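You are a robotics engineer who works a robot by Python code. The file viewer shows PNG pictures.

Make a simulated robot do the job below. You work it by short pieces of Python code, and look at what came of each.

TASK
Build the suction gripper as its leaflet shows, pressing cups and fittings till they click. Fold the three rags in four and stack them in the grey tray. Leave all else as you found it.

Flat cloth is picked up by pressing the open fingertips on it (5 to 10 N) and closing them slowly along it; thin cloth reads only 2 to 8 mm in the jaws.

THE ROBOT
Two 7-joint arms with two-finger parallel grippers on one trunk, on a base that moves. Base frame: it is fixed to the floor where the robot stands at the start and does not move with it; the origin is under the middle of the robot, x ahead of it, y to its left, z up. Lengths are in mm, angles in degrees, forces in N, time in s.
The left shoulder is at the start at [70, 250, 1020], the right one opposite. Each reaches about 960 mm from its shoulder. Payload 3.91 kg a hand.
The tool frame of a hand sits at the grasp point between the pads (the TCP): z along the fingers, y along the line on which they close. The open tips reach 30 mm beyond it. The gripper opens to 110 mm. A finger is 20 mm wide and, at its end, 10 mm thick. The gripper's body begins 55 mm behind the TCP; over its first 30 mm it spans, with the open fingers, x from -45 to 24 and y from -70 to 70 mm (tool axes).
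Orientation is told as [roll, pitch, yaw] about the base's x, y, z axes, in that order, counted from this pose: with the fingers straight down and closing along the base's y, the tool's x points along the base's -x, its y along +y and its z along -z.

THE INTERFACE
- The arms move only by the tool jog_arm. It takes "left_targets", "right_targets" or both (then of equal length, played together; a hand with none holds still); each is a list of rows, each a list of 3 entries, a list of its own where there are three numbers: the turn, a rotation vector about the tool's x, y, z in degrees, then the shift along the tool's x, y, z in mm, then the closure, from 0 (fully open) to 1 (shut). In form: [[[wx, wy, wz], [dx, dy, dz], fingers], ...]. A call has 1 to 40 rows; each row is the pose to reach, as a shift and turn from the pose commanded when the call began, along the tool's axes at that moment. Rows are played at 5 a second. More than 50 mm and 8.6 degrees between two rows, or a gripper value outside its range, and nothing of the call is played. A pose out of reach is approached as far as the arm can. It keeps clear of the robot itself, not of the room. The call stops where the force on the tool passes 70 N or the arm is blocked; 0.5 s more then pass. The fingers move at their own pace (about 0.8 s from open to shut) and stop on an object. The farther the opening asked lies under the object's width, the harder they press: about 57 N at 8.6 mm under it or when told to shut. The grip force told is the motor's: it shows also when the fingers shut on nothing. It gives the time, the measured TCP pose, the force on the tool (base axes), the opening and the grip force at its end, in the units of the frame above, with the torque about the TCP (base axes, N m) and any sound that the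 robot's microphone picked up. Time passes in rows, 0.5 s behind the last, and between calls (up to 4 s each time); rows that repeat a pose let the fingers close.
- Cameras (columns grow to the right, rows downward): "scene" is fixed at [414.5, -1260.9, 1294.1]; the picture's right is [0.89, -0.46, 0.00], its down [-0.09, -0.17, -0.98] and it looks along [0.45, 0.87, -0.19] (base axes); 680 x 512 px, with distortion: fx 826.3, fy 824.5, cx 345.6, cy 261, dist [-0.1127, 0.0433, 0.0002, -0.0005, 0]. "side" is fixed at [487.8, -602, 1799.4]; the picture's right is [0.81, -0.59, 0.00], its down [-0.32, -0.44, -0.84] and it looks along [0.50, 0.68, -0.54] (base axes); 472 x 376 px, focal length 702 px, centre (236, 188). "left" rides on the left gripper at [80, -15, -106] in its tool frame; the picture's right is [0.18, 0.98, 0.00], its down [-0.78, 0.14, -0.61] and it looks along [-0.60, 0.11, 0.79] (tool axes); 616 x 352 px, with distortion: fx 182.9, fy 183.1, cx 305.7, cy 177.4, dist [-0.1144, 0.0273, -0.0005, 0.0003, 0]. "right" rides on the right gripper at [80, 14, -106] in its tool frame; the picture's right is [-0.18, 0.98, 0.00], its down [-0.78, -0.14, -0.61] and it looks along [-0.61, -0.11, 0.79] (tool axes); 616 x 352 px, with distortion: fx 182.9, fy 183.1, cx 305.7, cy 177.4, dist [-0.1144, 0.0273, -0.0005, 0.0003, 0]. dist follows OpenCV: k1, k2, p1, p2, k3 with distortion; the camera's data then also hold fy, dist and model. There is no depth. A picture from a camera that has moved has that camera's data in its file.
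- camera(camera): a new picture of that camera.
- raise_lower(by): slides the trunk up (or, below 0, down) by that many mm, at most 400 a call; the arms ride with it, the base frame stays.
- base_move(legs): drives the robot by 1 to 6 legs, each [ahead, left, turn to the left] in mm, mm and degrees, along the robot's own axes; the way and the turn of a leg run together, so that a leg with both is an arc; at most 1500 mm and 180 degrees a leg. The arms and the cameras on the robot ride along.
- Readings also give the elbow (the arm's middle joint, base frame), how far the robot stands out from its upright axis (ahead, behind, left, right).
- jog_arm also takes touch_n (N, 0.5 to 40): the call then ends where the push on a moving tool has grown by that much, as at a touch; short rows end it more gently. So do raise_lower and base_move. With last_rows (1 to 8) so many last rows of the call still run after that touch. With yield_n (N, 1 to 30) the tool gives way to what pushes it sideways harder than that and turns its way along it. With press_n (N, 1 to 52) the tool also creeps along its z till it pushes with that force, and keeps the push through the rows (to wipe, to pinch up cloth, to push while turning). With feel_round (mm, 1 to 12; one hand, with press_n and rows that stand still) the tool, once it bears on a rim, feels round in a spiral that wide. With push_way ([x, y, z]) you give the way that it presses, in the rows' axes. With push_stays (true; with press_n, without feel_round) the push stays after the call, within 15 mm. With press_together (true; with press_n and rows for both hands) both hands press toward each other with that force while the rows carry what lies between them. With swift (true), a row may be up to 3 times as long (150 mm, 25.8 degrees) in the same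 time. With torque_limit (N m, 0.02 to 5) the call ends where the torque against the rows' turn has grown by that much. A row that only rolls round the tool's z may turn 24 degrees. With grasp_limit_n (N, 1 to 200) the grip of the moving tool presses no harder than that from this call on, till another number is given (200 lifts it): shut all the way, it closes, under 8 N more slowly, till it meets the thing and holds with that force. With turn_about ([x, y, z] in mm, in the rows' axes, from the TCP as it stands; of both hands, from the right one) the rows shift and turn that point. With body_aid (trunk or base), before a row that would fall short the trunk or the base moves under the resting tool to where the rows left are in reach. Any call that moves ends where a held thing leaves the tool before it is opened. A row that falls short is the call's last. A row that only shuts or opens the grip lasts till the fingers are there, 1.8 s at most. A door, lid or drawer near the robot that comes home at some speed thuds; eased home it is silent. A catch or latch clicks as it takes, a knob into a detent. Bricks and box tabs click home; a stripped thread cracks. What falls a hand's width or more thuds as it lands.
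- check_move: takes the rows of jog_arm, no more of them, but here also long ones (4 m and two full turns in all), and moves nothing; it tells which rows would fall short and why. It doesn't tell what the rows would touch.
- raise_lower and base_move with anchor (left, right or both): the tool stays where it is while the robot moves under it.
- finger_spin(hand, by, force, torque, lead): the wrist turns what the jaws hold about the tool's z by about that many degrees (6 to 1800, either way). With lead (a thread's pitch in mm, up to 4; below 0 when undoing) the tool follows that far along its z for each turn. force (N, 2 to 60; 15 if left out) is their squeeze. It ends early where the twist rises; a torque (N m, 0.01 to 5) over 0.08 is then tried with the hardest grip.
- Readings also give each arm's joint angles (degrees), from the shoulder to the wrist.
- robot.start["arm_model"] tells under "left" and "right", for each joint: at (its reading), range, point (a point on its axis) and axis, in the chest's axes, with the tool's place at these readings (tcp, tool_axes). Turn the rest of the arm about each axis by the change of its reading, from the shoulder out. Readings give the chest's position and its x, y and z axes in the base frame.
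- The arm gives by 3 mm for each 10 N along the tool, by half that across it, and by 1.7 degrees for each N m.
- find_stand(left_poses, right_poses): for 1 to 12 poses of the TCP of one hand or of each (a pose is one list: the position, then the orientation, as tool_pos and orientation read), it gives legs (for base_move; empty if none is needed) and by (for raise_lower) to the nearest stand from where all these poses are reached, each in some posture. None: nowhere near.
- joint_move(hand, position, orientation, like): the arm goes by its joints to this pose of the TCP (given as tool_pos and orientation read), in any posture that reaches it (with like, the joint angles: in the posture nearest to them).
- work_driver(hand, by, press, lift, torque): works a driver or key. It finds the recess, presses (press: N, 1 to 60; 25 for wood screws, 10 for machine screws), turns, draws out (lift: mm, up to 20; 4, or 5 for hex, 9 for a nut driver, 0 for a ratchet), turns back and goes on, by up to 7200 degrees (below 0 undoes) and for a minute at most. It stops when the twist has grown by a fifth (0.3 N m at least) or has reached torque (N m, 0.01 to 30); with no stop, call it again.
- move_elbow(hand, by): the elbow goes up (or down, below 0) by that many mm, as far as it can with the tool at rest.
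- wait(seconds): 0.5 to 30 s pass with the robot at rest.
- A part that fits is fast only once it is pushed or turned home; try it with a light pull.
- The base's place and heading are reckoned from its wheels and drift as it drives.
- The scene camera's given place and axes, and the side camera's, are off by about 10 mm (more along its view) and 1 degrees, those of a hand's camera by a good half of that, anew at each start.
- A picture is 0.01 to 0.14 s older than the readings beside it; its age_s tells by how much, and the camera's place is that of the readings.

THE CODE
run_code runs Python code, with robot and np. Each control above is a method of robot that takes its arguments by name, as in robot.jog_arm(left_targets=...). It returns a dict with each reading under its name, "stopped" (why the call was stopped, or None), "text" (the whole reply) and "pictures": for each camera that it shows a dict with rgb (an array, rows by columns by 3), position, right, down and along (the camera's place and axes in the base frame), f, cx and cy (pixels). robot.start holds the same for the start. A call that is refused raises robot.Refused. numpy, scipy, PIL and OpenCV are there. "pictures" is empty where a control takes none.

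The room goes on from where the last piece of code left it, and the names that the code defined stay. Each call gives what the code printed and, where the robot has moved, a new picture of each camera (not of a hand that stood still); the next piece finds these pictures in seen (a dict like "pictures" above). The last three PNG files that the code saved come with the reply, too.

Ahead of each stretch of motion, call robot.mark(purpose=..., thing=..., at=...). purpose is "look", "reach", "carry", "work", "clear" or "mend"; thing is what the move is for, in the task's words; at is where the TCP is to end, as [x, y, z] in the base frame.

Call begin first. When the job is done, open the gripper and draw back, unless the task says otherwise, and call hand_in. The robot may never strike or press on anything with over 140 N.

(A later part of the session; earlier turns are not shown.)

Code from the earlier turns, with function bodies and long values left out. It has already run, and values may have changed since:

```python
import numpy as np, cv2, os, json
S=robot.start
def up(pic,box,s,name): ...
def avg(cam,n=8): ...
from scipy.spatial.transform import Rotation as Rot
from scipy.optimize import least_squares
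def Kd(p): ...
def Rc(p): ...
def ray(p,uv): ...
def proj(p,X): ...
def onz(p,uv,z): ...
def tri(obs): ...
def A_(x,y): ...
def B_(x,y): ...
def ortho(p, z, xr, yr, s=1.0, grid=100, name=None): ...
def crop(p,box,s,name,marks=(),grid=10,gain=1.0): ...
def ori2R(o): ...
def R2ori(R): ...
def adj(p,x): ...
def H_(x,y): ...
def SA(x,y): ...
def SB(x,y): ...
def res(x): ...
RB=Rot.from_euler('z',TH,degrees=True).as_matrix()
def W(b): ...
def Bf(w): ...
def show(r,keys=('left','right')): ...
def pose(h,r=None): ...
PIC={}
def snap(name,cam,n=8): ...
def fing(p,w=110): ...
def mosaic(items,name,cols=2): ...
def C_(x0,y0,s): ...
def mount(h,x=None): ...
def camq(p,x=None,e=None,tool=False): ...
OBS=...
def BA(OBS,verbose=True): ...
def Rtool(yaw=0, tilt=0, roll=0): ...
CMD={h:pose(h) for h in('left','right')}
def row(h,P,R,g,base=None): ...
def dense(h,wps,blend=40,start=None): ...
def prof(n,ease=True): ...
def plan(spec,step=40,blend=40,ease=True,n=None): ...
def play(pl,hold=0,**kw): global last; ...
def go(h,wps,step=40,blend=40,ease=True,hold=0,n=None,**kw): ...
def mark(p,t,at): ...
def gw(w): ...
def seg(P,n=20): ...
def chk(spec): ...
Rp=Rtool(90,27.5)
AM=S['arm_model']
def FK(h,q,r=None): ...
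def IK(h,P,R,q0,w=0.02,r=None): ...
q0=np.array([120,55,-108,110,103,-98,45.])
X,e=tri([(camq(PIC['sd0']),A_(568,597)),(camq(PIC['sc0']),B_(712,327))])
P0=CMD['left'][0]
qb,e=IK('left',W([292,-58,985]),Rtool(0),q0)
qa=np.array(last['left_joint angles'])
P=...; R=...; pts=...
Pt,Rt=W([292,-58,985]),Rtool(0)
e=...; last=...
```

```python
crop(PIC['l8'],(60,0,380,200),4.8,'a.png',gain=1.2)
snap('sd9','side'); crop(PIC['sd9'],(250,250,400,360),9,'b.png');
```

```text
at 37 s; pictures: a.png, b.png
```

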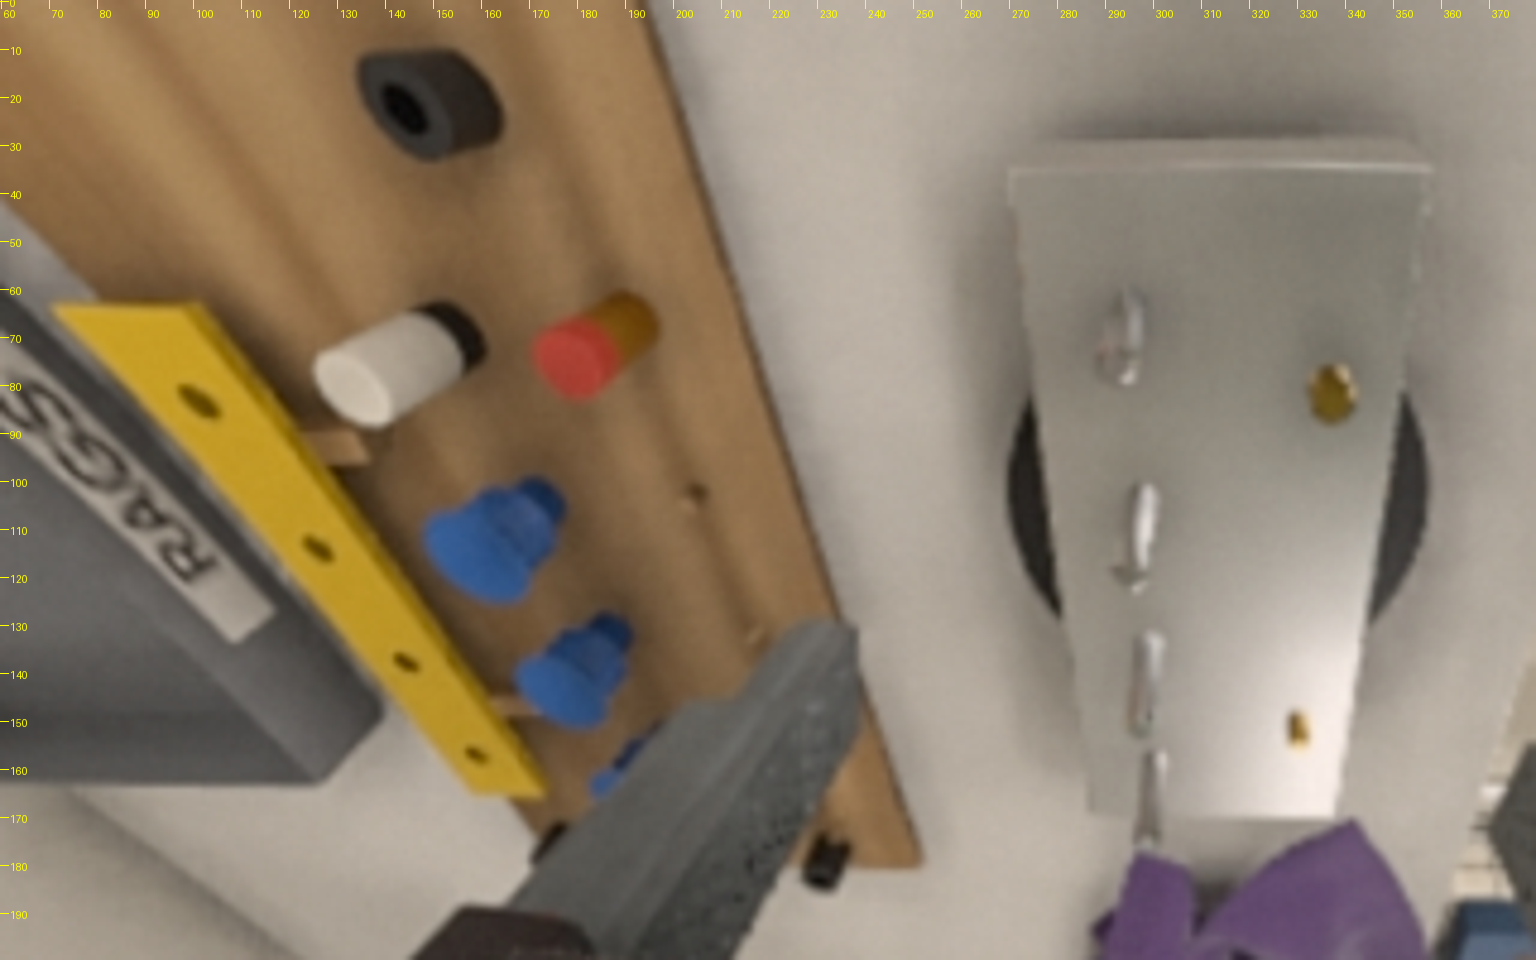

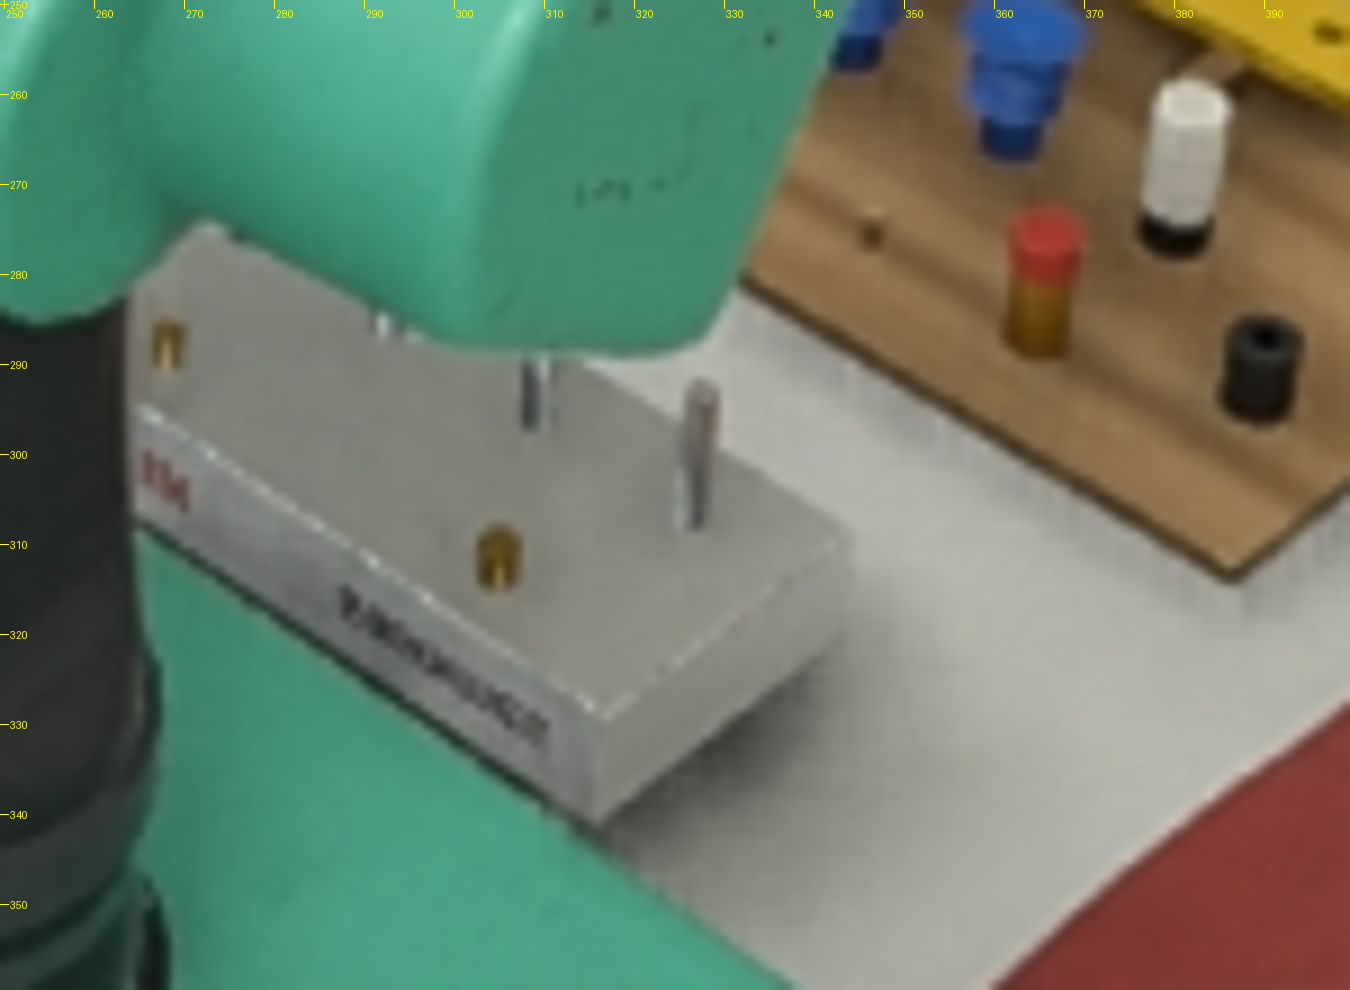

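```python
L8=C_(60,0,4.8);L9=C_(100,30,3.8);D9=C_(250,250,9)
for n,uv in {'sR':(404,106),'white':(352,388),'red':(572,365),'h4':(199,402),'h3':(318,549),'h2':(406,662),'h1':(476,755),'c4':(476,557),'c3':(561,693),'bFL':(921,868),'sFL':(821,878)}.items(): OBS[n][0]['l8']=L8(*uv)
for n,uv in {'sR':(66,209),'white':(191,345),'red':(161,178),'h4':(293,487),'h1':(589,532),'c4':(332,364),'c2':(599,403),'c1':(734,426),'bFL':(857,181),'sFL':(795,288),'sM':(542,210),'sBL':(730,566),'bBR':(155,486),'greenFL':(63,344)}.items(): OBS[n][0]['l9']=L9(*uv)
OBS['redBL'][0]['l9']=(95.5,88)
OBS['nFR']=({'sd9':D9(603,718),'l8':L8(1433,169)},'Yb');OBS['nBR']=({'sd9':D9(852,538),'l8':L8(1008,172)},'Yb');OBS['nBL']=({'sd9':D9(205,222),'l8':L8(1092,816)},'Yb')
OBS['np4']=({'sd9':D9(702,391),'l8':L8(1120,364)},'P');OBS['nexh']=({'sd9':D9(499,540),'l8':L8(1331,403)},None);OBS['nair']=({'sd9':D9(168,329),'l8':L8(1298,739)},None)
PT,EE=BA(OBS)
```

```text
cost 100.69529572840898
sc0 {'purple c2': [-0.9, 0.1], 'tray FR': [-1.6, 0.4]}
l9 {'redBL': [0.1, 0.9]}
l8 {'c4': [-0.1, 0.8], 'nBL': [0.7, 0.1]}
r1 {'sM': [1.0, -0.2], 'red': [0.6, 0.9]}
l1 {'redBL': [-0.3, -0.7]}
sd0 {'bFL': [-0.3, -0.8], 'c3': [-0.2, 0.7], 'tray FR': [1.2, -0.3]}
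l2 {}
sd9 {'nBR': [-0.1, -0.7], 'nBL': [1.5, -8.9]}
left fing [ 0.13 -0.88  0.05  0.86  0.26 -0.38 -0.62  0.96]
right fing [-0.05 -1.11  0.98  0.46 -0.37 -0.69 -0.47  0.68]
tool [-0.   -0.82]
tool [-0.14 -1.77]
{'left': array([-0.02,  0.43, -0.65, -9.49, -1.64, 10.37]), 'right': array([-0.16, -0.14, -0.05,  1.3 , -5.37,  0.56]), 'side': array([ 0.19, -0.35,  0.14, -7.03,  5.34, -1.09]), 'scene': array([-1.01, -0.08,  0.53,  1.84, -4.21,  1.18])}
{'l1': array([-0.19,  0.12, -0.04,  1.51,  1.02, -0.4 ]), 'l2': array([ 0.  ,  0.08, -0.07,  0.87, -0.48,  0.06]), 'l8': array([-0.3 ,  0.01,  0.72,  0.64, -0.46, -0.2 ]), 'l9': array([ 0.05, -0.16,  0.13, -0.71, -1.24, -1.56]), 'r1': array([ 0.13,  0.03,  0.01, -3.95,  1.21,  3.75])}
{'Bd': np.float64(807.1), 'C': np.float64(844.6), 'H': np.float64(826.2), 'P': np.float64(880.6), 'S': np.float64(827.6), 'T': np.float64(800.5), 'Y': np.float64(844.8), 'Yb': np.float64(842.0)}
redBL [ 326.03 -383.29  801.21]
greenFL [ 374.12 -375.11  800.23]
redFR [  52.27 -667.45  800.2 ]
purple c [ 67.54 -74.32 800.15]
purple c2 [155.99 -51.26 800.52]
purple c3 [ 53.55 176.44 800.78]
wcorner [  6.59 536.61 800.64]
blue corner [ -5.12   4.1  800.94]
brown c [-32.3   21.36 800.17]
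brown near [-293.79   22.35  800.59]
bFL [254.13 -42.39 807.05]
bFR [ 257.32 -350.8   807.05]
bBR [ 440.74 -349.81  807.15]
sBL [418.87 -61.15 827.7 ]
sFL [290.23 -57.72 827.75]
sM [ 279.9  -147.71  827.42]
sR [ 304.86 -321.34  827.62]
red [ 284.95 -271.31  840.45]
white [ 339.47 -271.57  849.4 ]
c1 [339.15 -70.31 844.69]
c2 [ 339.34 -120.9   844.56]
c3 [ 339.69 -171.42  844.55]
c4 [ 340.58 -220.52  844.5 ]
h1 [ 413.32 -126.53  826.2 ]
h2 [ 413.23 -171.55  826.15]
h3 [ 413.46 -216.18  826.15]
h4 [ 413.7  -261.39  826.16]
leaf TR [ 597.3    80.47 1064.89]
leaf TL [ 487.03  483.32 1063.37]
tray FL [ 468.71 -130.35  844.8 ]
tray BL [ 674.56 -131.23  844.73]
tray FR [ 466.98 -343.18  844.78]
pin4 [123.89 343.04 880.66]
pin1 [120.01 476.38 880.54]
shelf [ -18.54  308.79 1124.71]
yFR [ 64.82 315.32 842.12]
yBR [149.77 319.49 842.04]
yFL [ 58.76 499.59 842.05]
yFRb [ 64.79 313.73 812.5 ]
exh [ 79.67 359.22 854.06]
brown c2 [-26.27 322.29 800.66]
leaf BL [349.13 445.83 804.06]
nFR [  83.65 -307.29  842.13]
nBR [ 169.46 -306.39  841.99]
nBL [ 165.83 -115.1   841.95]
np4 [ 144.37 -280.62  880.66]
nexh [ 100.44 -263.35  853.62]
nair [  99.08 -162.79  852.48]
at 37 s; pictures: none, as the robot has not moved
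```

```python
del OBS['nBL']
from scipy.ndimage import map_coordinates,gaussian_filter
def fitcont(p,q,model,x0,free,search=(3,2,1.2),prior=None,sig=0.5,chan=None,minc=4):
    """model(x)-> list of (3D polyline, closed?) ; edges are found along the normals"""
    img=p['rgb'].astype(float); img=np.stack([gaussian_filter(img[...,k],sig) for k in range(3)],-1)
    x=np.array(x0,float); free=list(free)
    for sr in search:
        cur=model(x); U=[];N=[]
        for c in cur:
            u=proj(q,c); t=np.gradient(u,axis=0); t/=np.linalg.norm(t,axis=1)[:,None]+1e-9; U.append(u);N.append(np.c_[t[:,1],-t[:,0]])
        U=np.concatenate(U);N=np.concatenate(N); d=np.arange(-sr-.5,sr+.51,0.1)
        Pp=U[:,None]+N[:,None]*d[None,:,None]
        V=np.stack([map_coordinates(img[...,k],[Pp[...,1],Pp[...,0]],order=3,mode='nearest') for k in range(3)],-1)
        G=V[:,10:]-V[:,:-10]; G=np.linalg.norm(G,axis=2) if chan is None else np.abs(G@np.array(chan,float)); dd=d[5:-5]
        j=G.argmax(1); g=G.max(1); ok=(j>0)&(j<len(dd)-1)&(g>minc)
        jj=np.clip(j,1,len(dd)-2); a,b,c=[G[np.arange(len(j)),jj+k] for k in(-1,0,1)]
        off=dd[jj]+0.1*np.clip(0.5*(a-c)/(a-2*b+c-1e-9),-1,1); T=U+N*off[:,None]
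        wt=ok*np.minimum(1,g/20.)**.5
        def f(z):
            y=x.copy();y[free]=z; u=np.concatenate([proj(q,c) for c in model(y,x) ]) if model.__code__.co_argcount>1 else np.concatenate([proj(q,c) for c in model(y)])
            r=((u-T)*N).sum(1)*wt
            return np.r_[r,prior(y)] if prior else r
        o=least_squares(f,x[free],loss='cauchy',f_scale=0.25); x[free]=o.x
    e=o.fun[:len(ok)][ok]
    return x,float(np.sqrt(np.mean(np.minimum(e**2,1)))),float(ok.mean())
def circ(c,r,a0=0,a1=360,n=36,ax=None):
    a=np.radians(np.linspace(a0,a1,n)); P=np.c_[r*np.cos(a),r*np.sin(a),0*a]
    return np.array(c)+(P if ax is None else P@ax.T)
def cylsil(cam,c,r,z0,z1,parts='tbs',n=16):
    # silhouette of an upright cylinder seen from above; c=(x,y)
    d=np.array(c)-cam[:2]; a=np.degrees(np.arctan2(d[1],d[0])); h=np.degrees(np.arcsin(min(.99,r/np.linalg.norm(d)))); out=[]
    if 't' in parts: out.append(circ([*c,z1],r,a-90-h,a+90+h,n))
    if 'b' in parts: out.append(circ([*c,z0],r,a+90+h,a+270-h,n))
    if 's' in parts:
        for s in(-1,1):
            an=np.radians(a+s*(90+h)); out.append(np.c_[np.full(n,c[0]+r*np.cos(an)),np.full(n,c[1]+r*np.sin(an)),np.linspace(z0,z1,n)])
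    return out
def camB(p):
    q=camq(p); q=dict(q); R=RB.T@Rc(q); q['position']=Bf(q['position']); q['right'],q['down'],q['along']=R.T; return q
def zoom(p,q,cur,name,pad=14,S_=900,gain=1.5):
    U=[proj(q,c) for c in cur]; A=np.concatenate(U); lo=np.maximum(A.min(0)-pad,0);hi=np.minimum(A.max(0)+pad,p['rgb'].shape[1::-1])
    return crop(p,(lo[0],lo[1],hi[0],hi[1]),S_/max(hi-lo),name,U,gain=gain)
def fit_spacer(p,c,zt=827.6,free=(0,1,3,4,5),x0=None):
    q=camB(p)
    def m(x): return cylsil(q['position'],x[:2],x[3],x[2]-x[4],x[2])+[circ(x[:3],x[5],n=24)]
    x,e,k=fitcont(p,q,m,x0 if x0 is not None else [c[0],c[1],zt,8.8,20,4],free); return x,e,k,m(x),q
r=go('left',[(W([290.5,-57.5,885]),Rtool(0),gw(36))],step=30)
p=snap('l10','left',12)
ims=[]
for n in('l9','l10'):
    x,e,k,cur,q=fit_spacer(PIC[n],(290.2,-57.7)); print(n,x,e,k); ims.append(zoom(PIC[n],q,cur,None,S_=700))
mosaic(ims,'a.png'); crop(p,(200,60,420,230),6,'b.png',gain=1.3);
```

```text
["left joints allow a turn about the tool's z of: [200.0, -140.0]"]
t 39.3 stopped None
left B [291.13 -57.14 885.3 ] ori [0.0, 0.3, 7.3] F [0.2, -0.1, -0.1] T [0.01, 0.03, 0.0] w 35.6 g 0.0 elbowB [ -29.46  133.85 1082.  ] q [107.4, 59.3, -105.4, 95.0, 98.7, -89.0, 34.4]
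l9 [291.8  -56.44 827.6    8.64  22.59   3.57] 0.16814827223477855 1.0
l10 [292.97 -56.47 827.6    8.94  20.44   4.22] 0.15883672247251177 0.9886363636363636
at 39 s; pictures: scene, left, side, a.png, b.png
```

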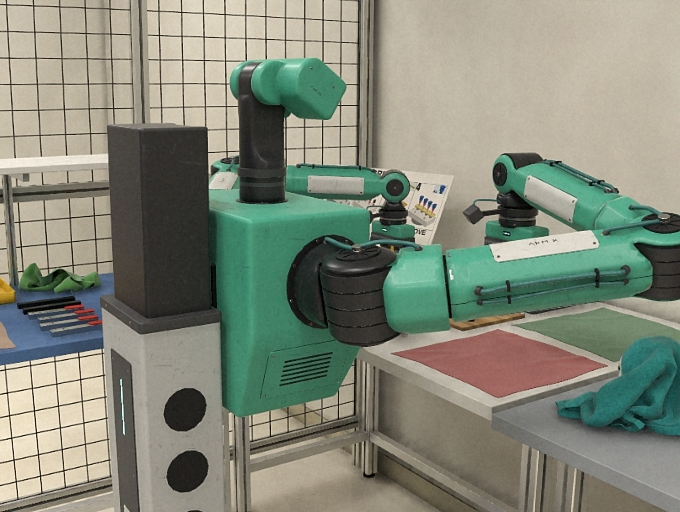

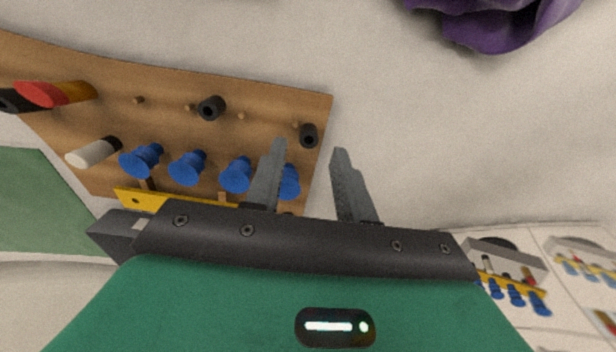

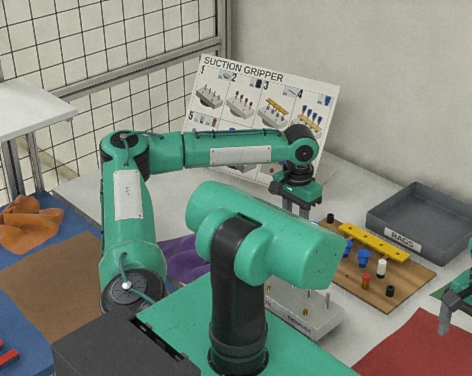

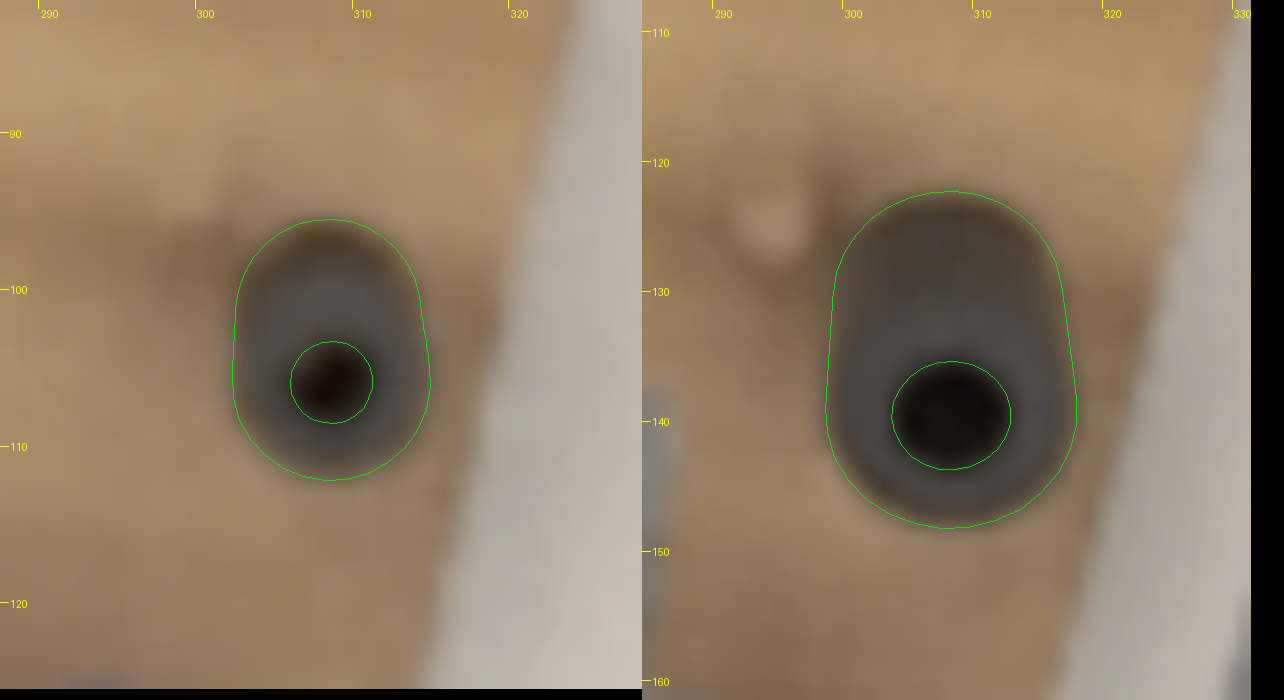

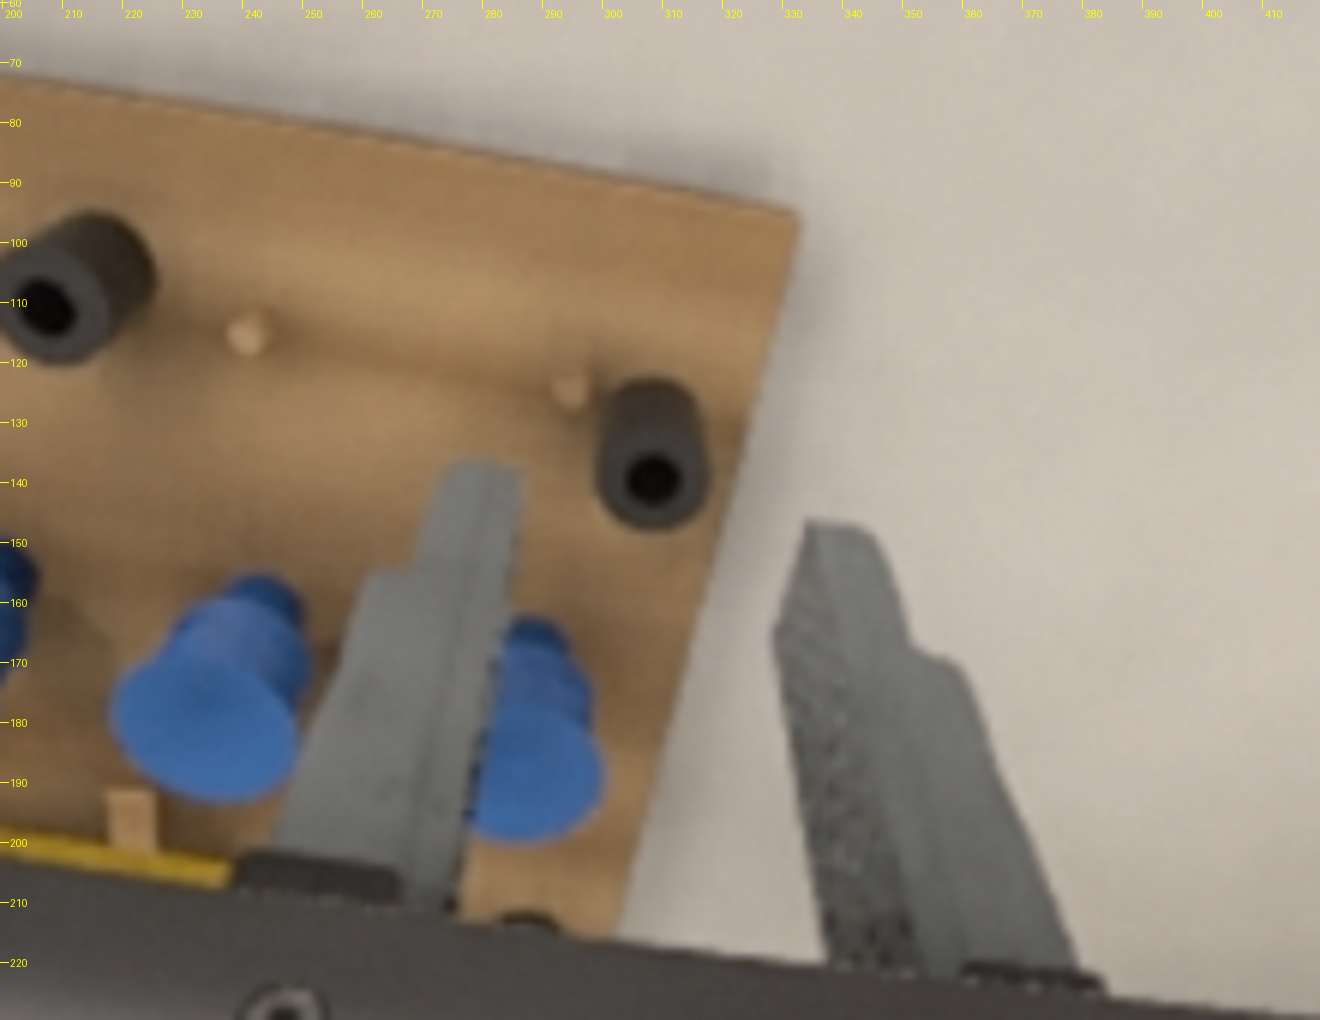

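```python
def grasp(h,b,R,lim,step=16,**kw):
    pl_=plan({h:[(W(b),R)]},step=step); e=pl_[h][-1]; pl_[h]+=[e,(e[0],e[1],1.0)]
    return play(pl_,grasp_limit_n=lim,**kw)
r=grasp('left',[292,-56.8,848.7],Rtool(0),25)
p=snap('l11','left',12); crop(p,(200,60,420,230),6,'b.png',gain=1.3);
for n in('l9','l10','l11'):
    for c in ((280,-147.7),(292,-56.5)):
        x,e,k,cur,q=fit_spacer(PIC[n],c); print(n,x,round(e,2),k)
```

```text
["left joints allow a turn about the tool's z of: [200.0, -140.0]"]
t 41.8 stopped None
left B [291.36 -56.97 848.6 ] ori [-0.1, 0.0, 7.3] F [0.4, -0.1, 0.8] T [0.01, 0.04, -0.01] w 17.1 g 20.6 elbowB [ -28.23  135.61 1067.9 ] q [103.8, 59.7, -105.8, 95.6, 96.4, -85.3, 34.7]
l9 [ 280.56 -146.39  827.6     8.89   18.84    3.94] 0.19 1.0
l9 [291.8  -56.44 827.6    8.64  22.6    3.57] 0.17 1.0
l10 [ 281.77 -147.53  827.6     8.91   20.17    4.23] 0.2 1.0
l10 [292.97 -56.47 827.6    8.94  20.44   4.22] 0.16 0.9886363636363636
l11 [ 280.94 -148.16  827.6     8.31   22.88    3.  ] 0.43 0.4431818181818182
l11 [293.9  -56.73 827.6    7.76  25.55   0.01] 0.36 0.7613636363636364
at 42 s; pictures: scene, left, side, b.png
```

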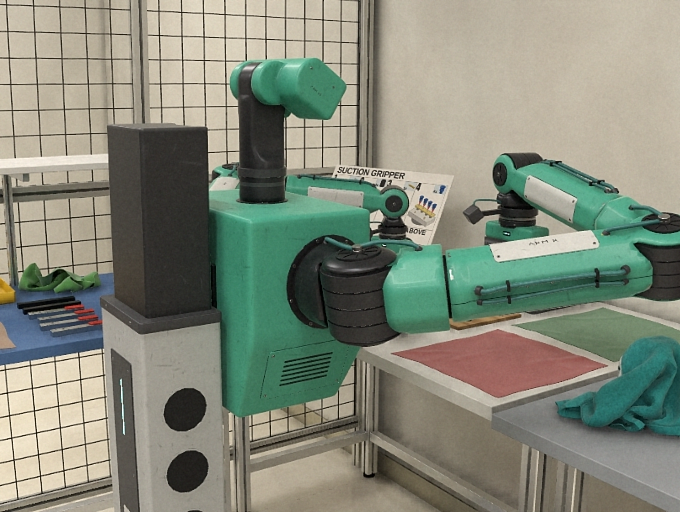

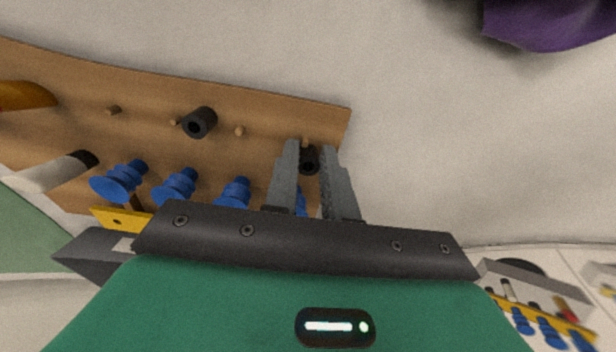

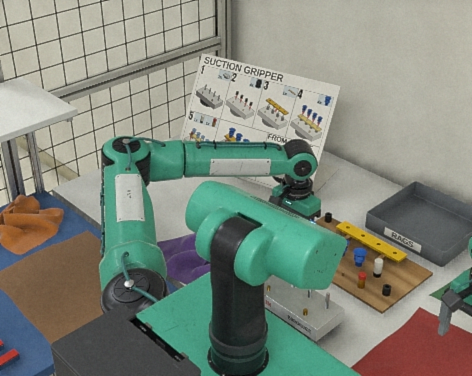

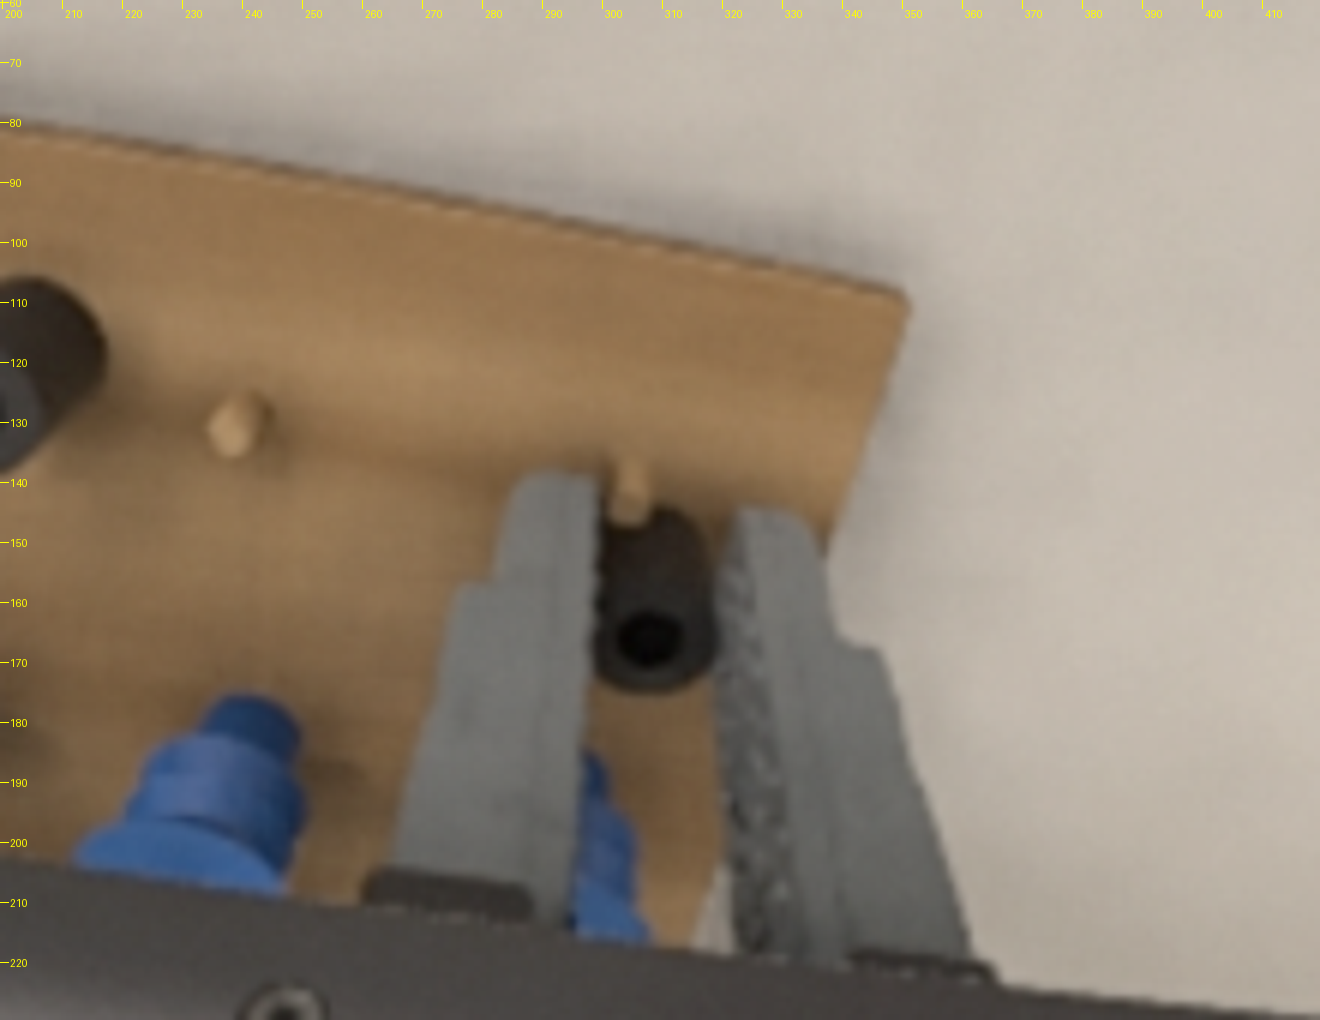

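```python
snap('sd11','side')
mosaic([crop(PIC['sd9'],(310,200,450,320),5.5,None),crop(PIC['sd11'],(310,200,450,320),5.5,None)],'a.png')
q=camB(PIC['l11']);q0_=camB(PIC['l10']);Z=C_(200,60,6)
print('corner',onz(q0_,Z(800,218),807),onz(q,Z(911,303),807))
for z in (815,819,823): print(z,'peg2 top',onz(q0_,Z(246,336),z),onz(q,Z(232,436),z),'peg1',onz(q0_,Z(568,388),z),onz(q,Z(629,505),z))
print('peg2 base',onz(q,Z(247,412),807),'peg1 base',onz(q,Z(630,472),807))
crop(PIC['l11'],(0,50,370,250),4.2,'b.png',gain=1.3);
```

```text
corner [255.13 -40.96 807.  ] [255.43 -31.23 807.  ]
815 peg2 top [ 286.22 -122.08  815.  ] [ 285.82 -113.12  815.  ] peg1 [285.74 -71.41 815.  ] [286.18 -61.36 815.  ]
819 peg2 top [ 284.65 -120.91  819.  ] [ 283.81 -111.89  819.  ] peg1 [284.18 -71.46 819.  ] [284.16 -61.73 819.  ]
823 peg2 top [ 283.09 -119.74  823.  ] [ 281.8  -110.65  823.  ] peg1 [282.63 -71.51 823.  ] [282.14 -62.09 823.  ]
peg2 base [ 285.97 -113.51  807.  ] peg1 base [285.26 -61.45 807.  ]
at 42 s; pictures: a.png, b.png
```

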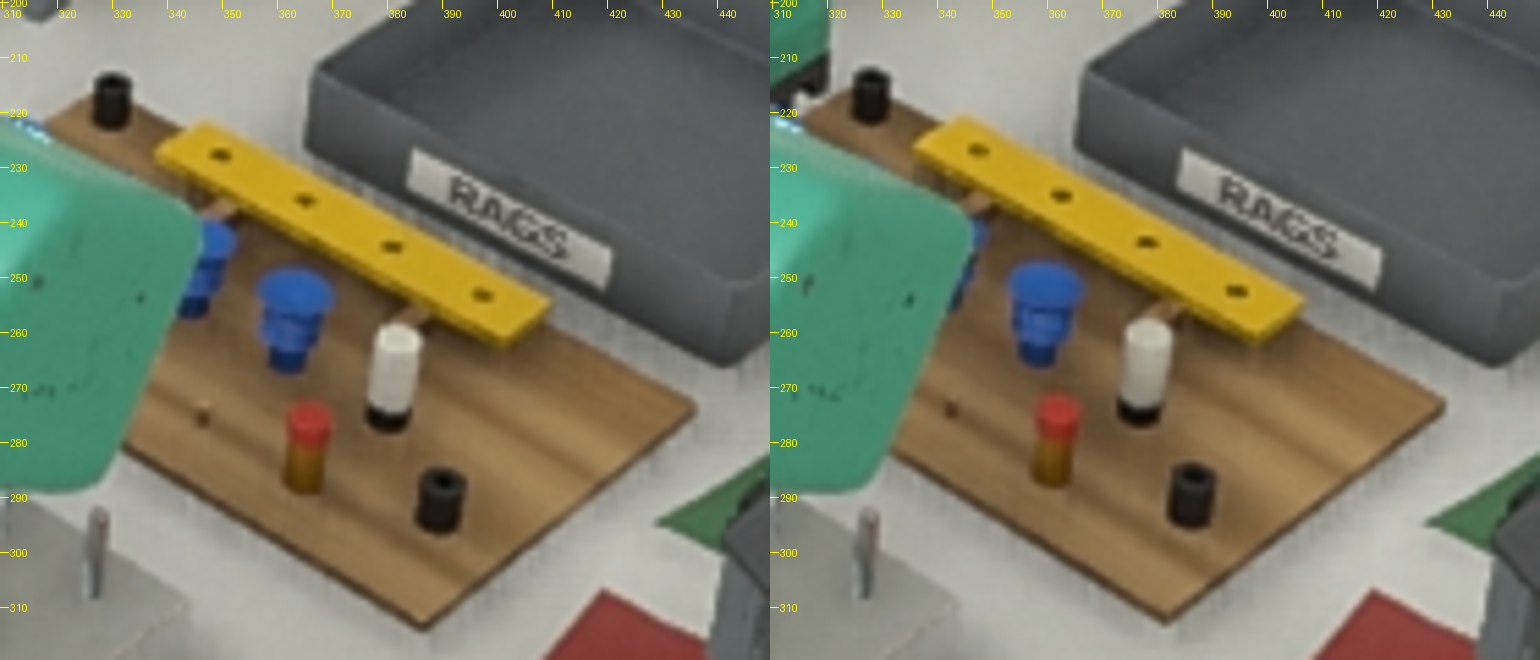

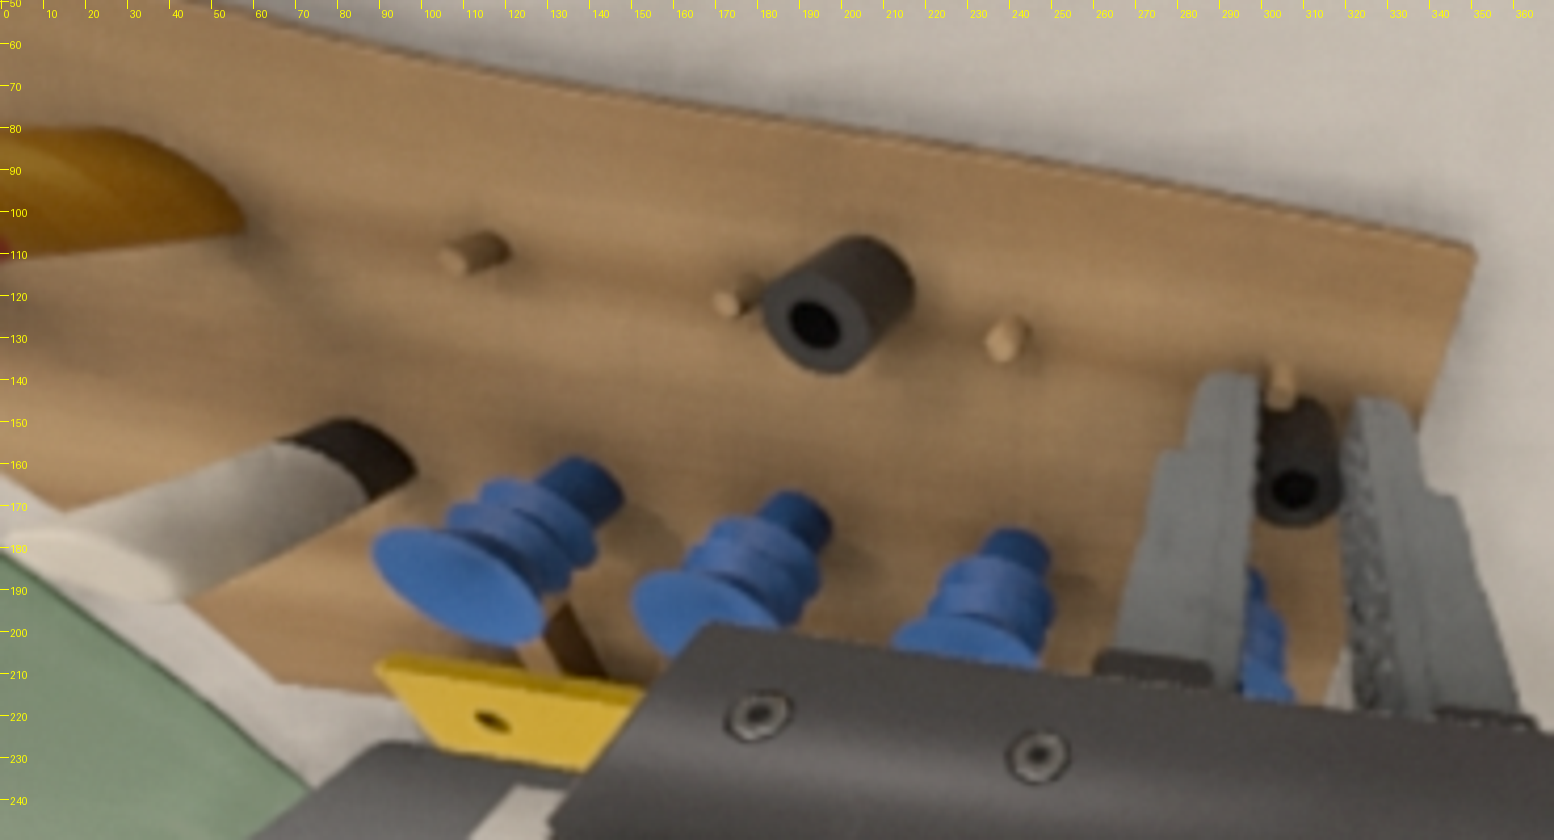

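```python
mark('carry','spacer 1',W([140,-146.5,885]))
r=go('left',[(W([292,-57,930]),Rtool(0)),(W([140,-146.5,943]),Rtool(0))],step=34,blend=45)
p=snap('l12','left',16); crop(p,(100,40,420,230),4.8,'b.png',gain=1.2); crop(p,(270,100,350,190),11,'a.png',gain=1.2);
```

```text
["left joints allow a turn about the tool's z of: [230.0, -110.0]"]
t 44.2 stopped None
left B [ 139.46 -146.33  942.8 ] ori [0.0, -0.1, 7.3] F [0.4, 0.1, 0.7] T [0.0, 0.07, 0.0] w 17.1 g 20.8 elbowB [ -75.09  155.64 1099.  ] q [116.8, 65.4, -101.4, 124.2, 106.1, -94.6, 58.2]
at 44 s; pictures: scene, left, side, b.png, a.png
```

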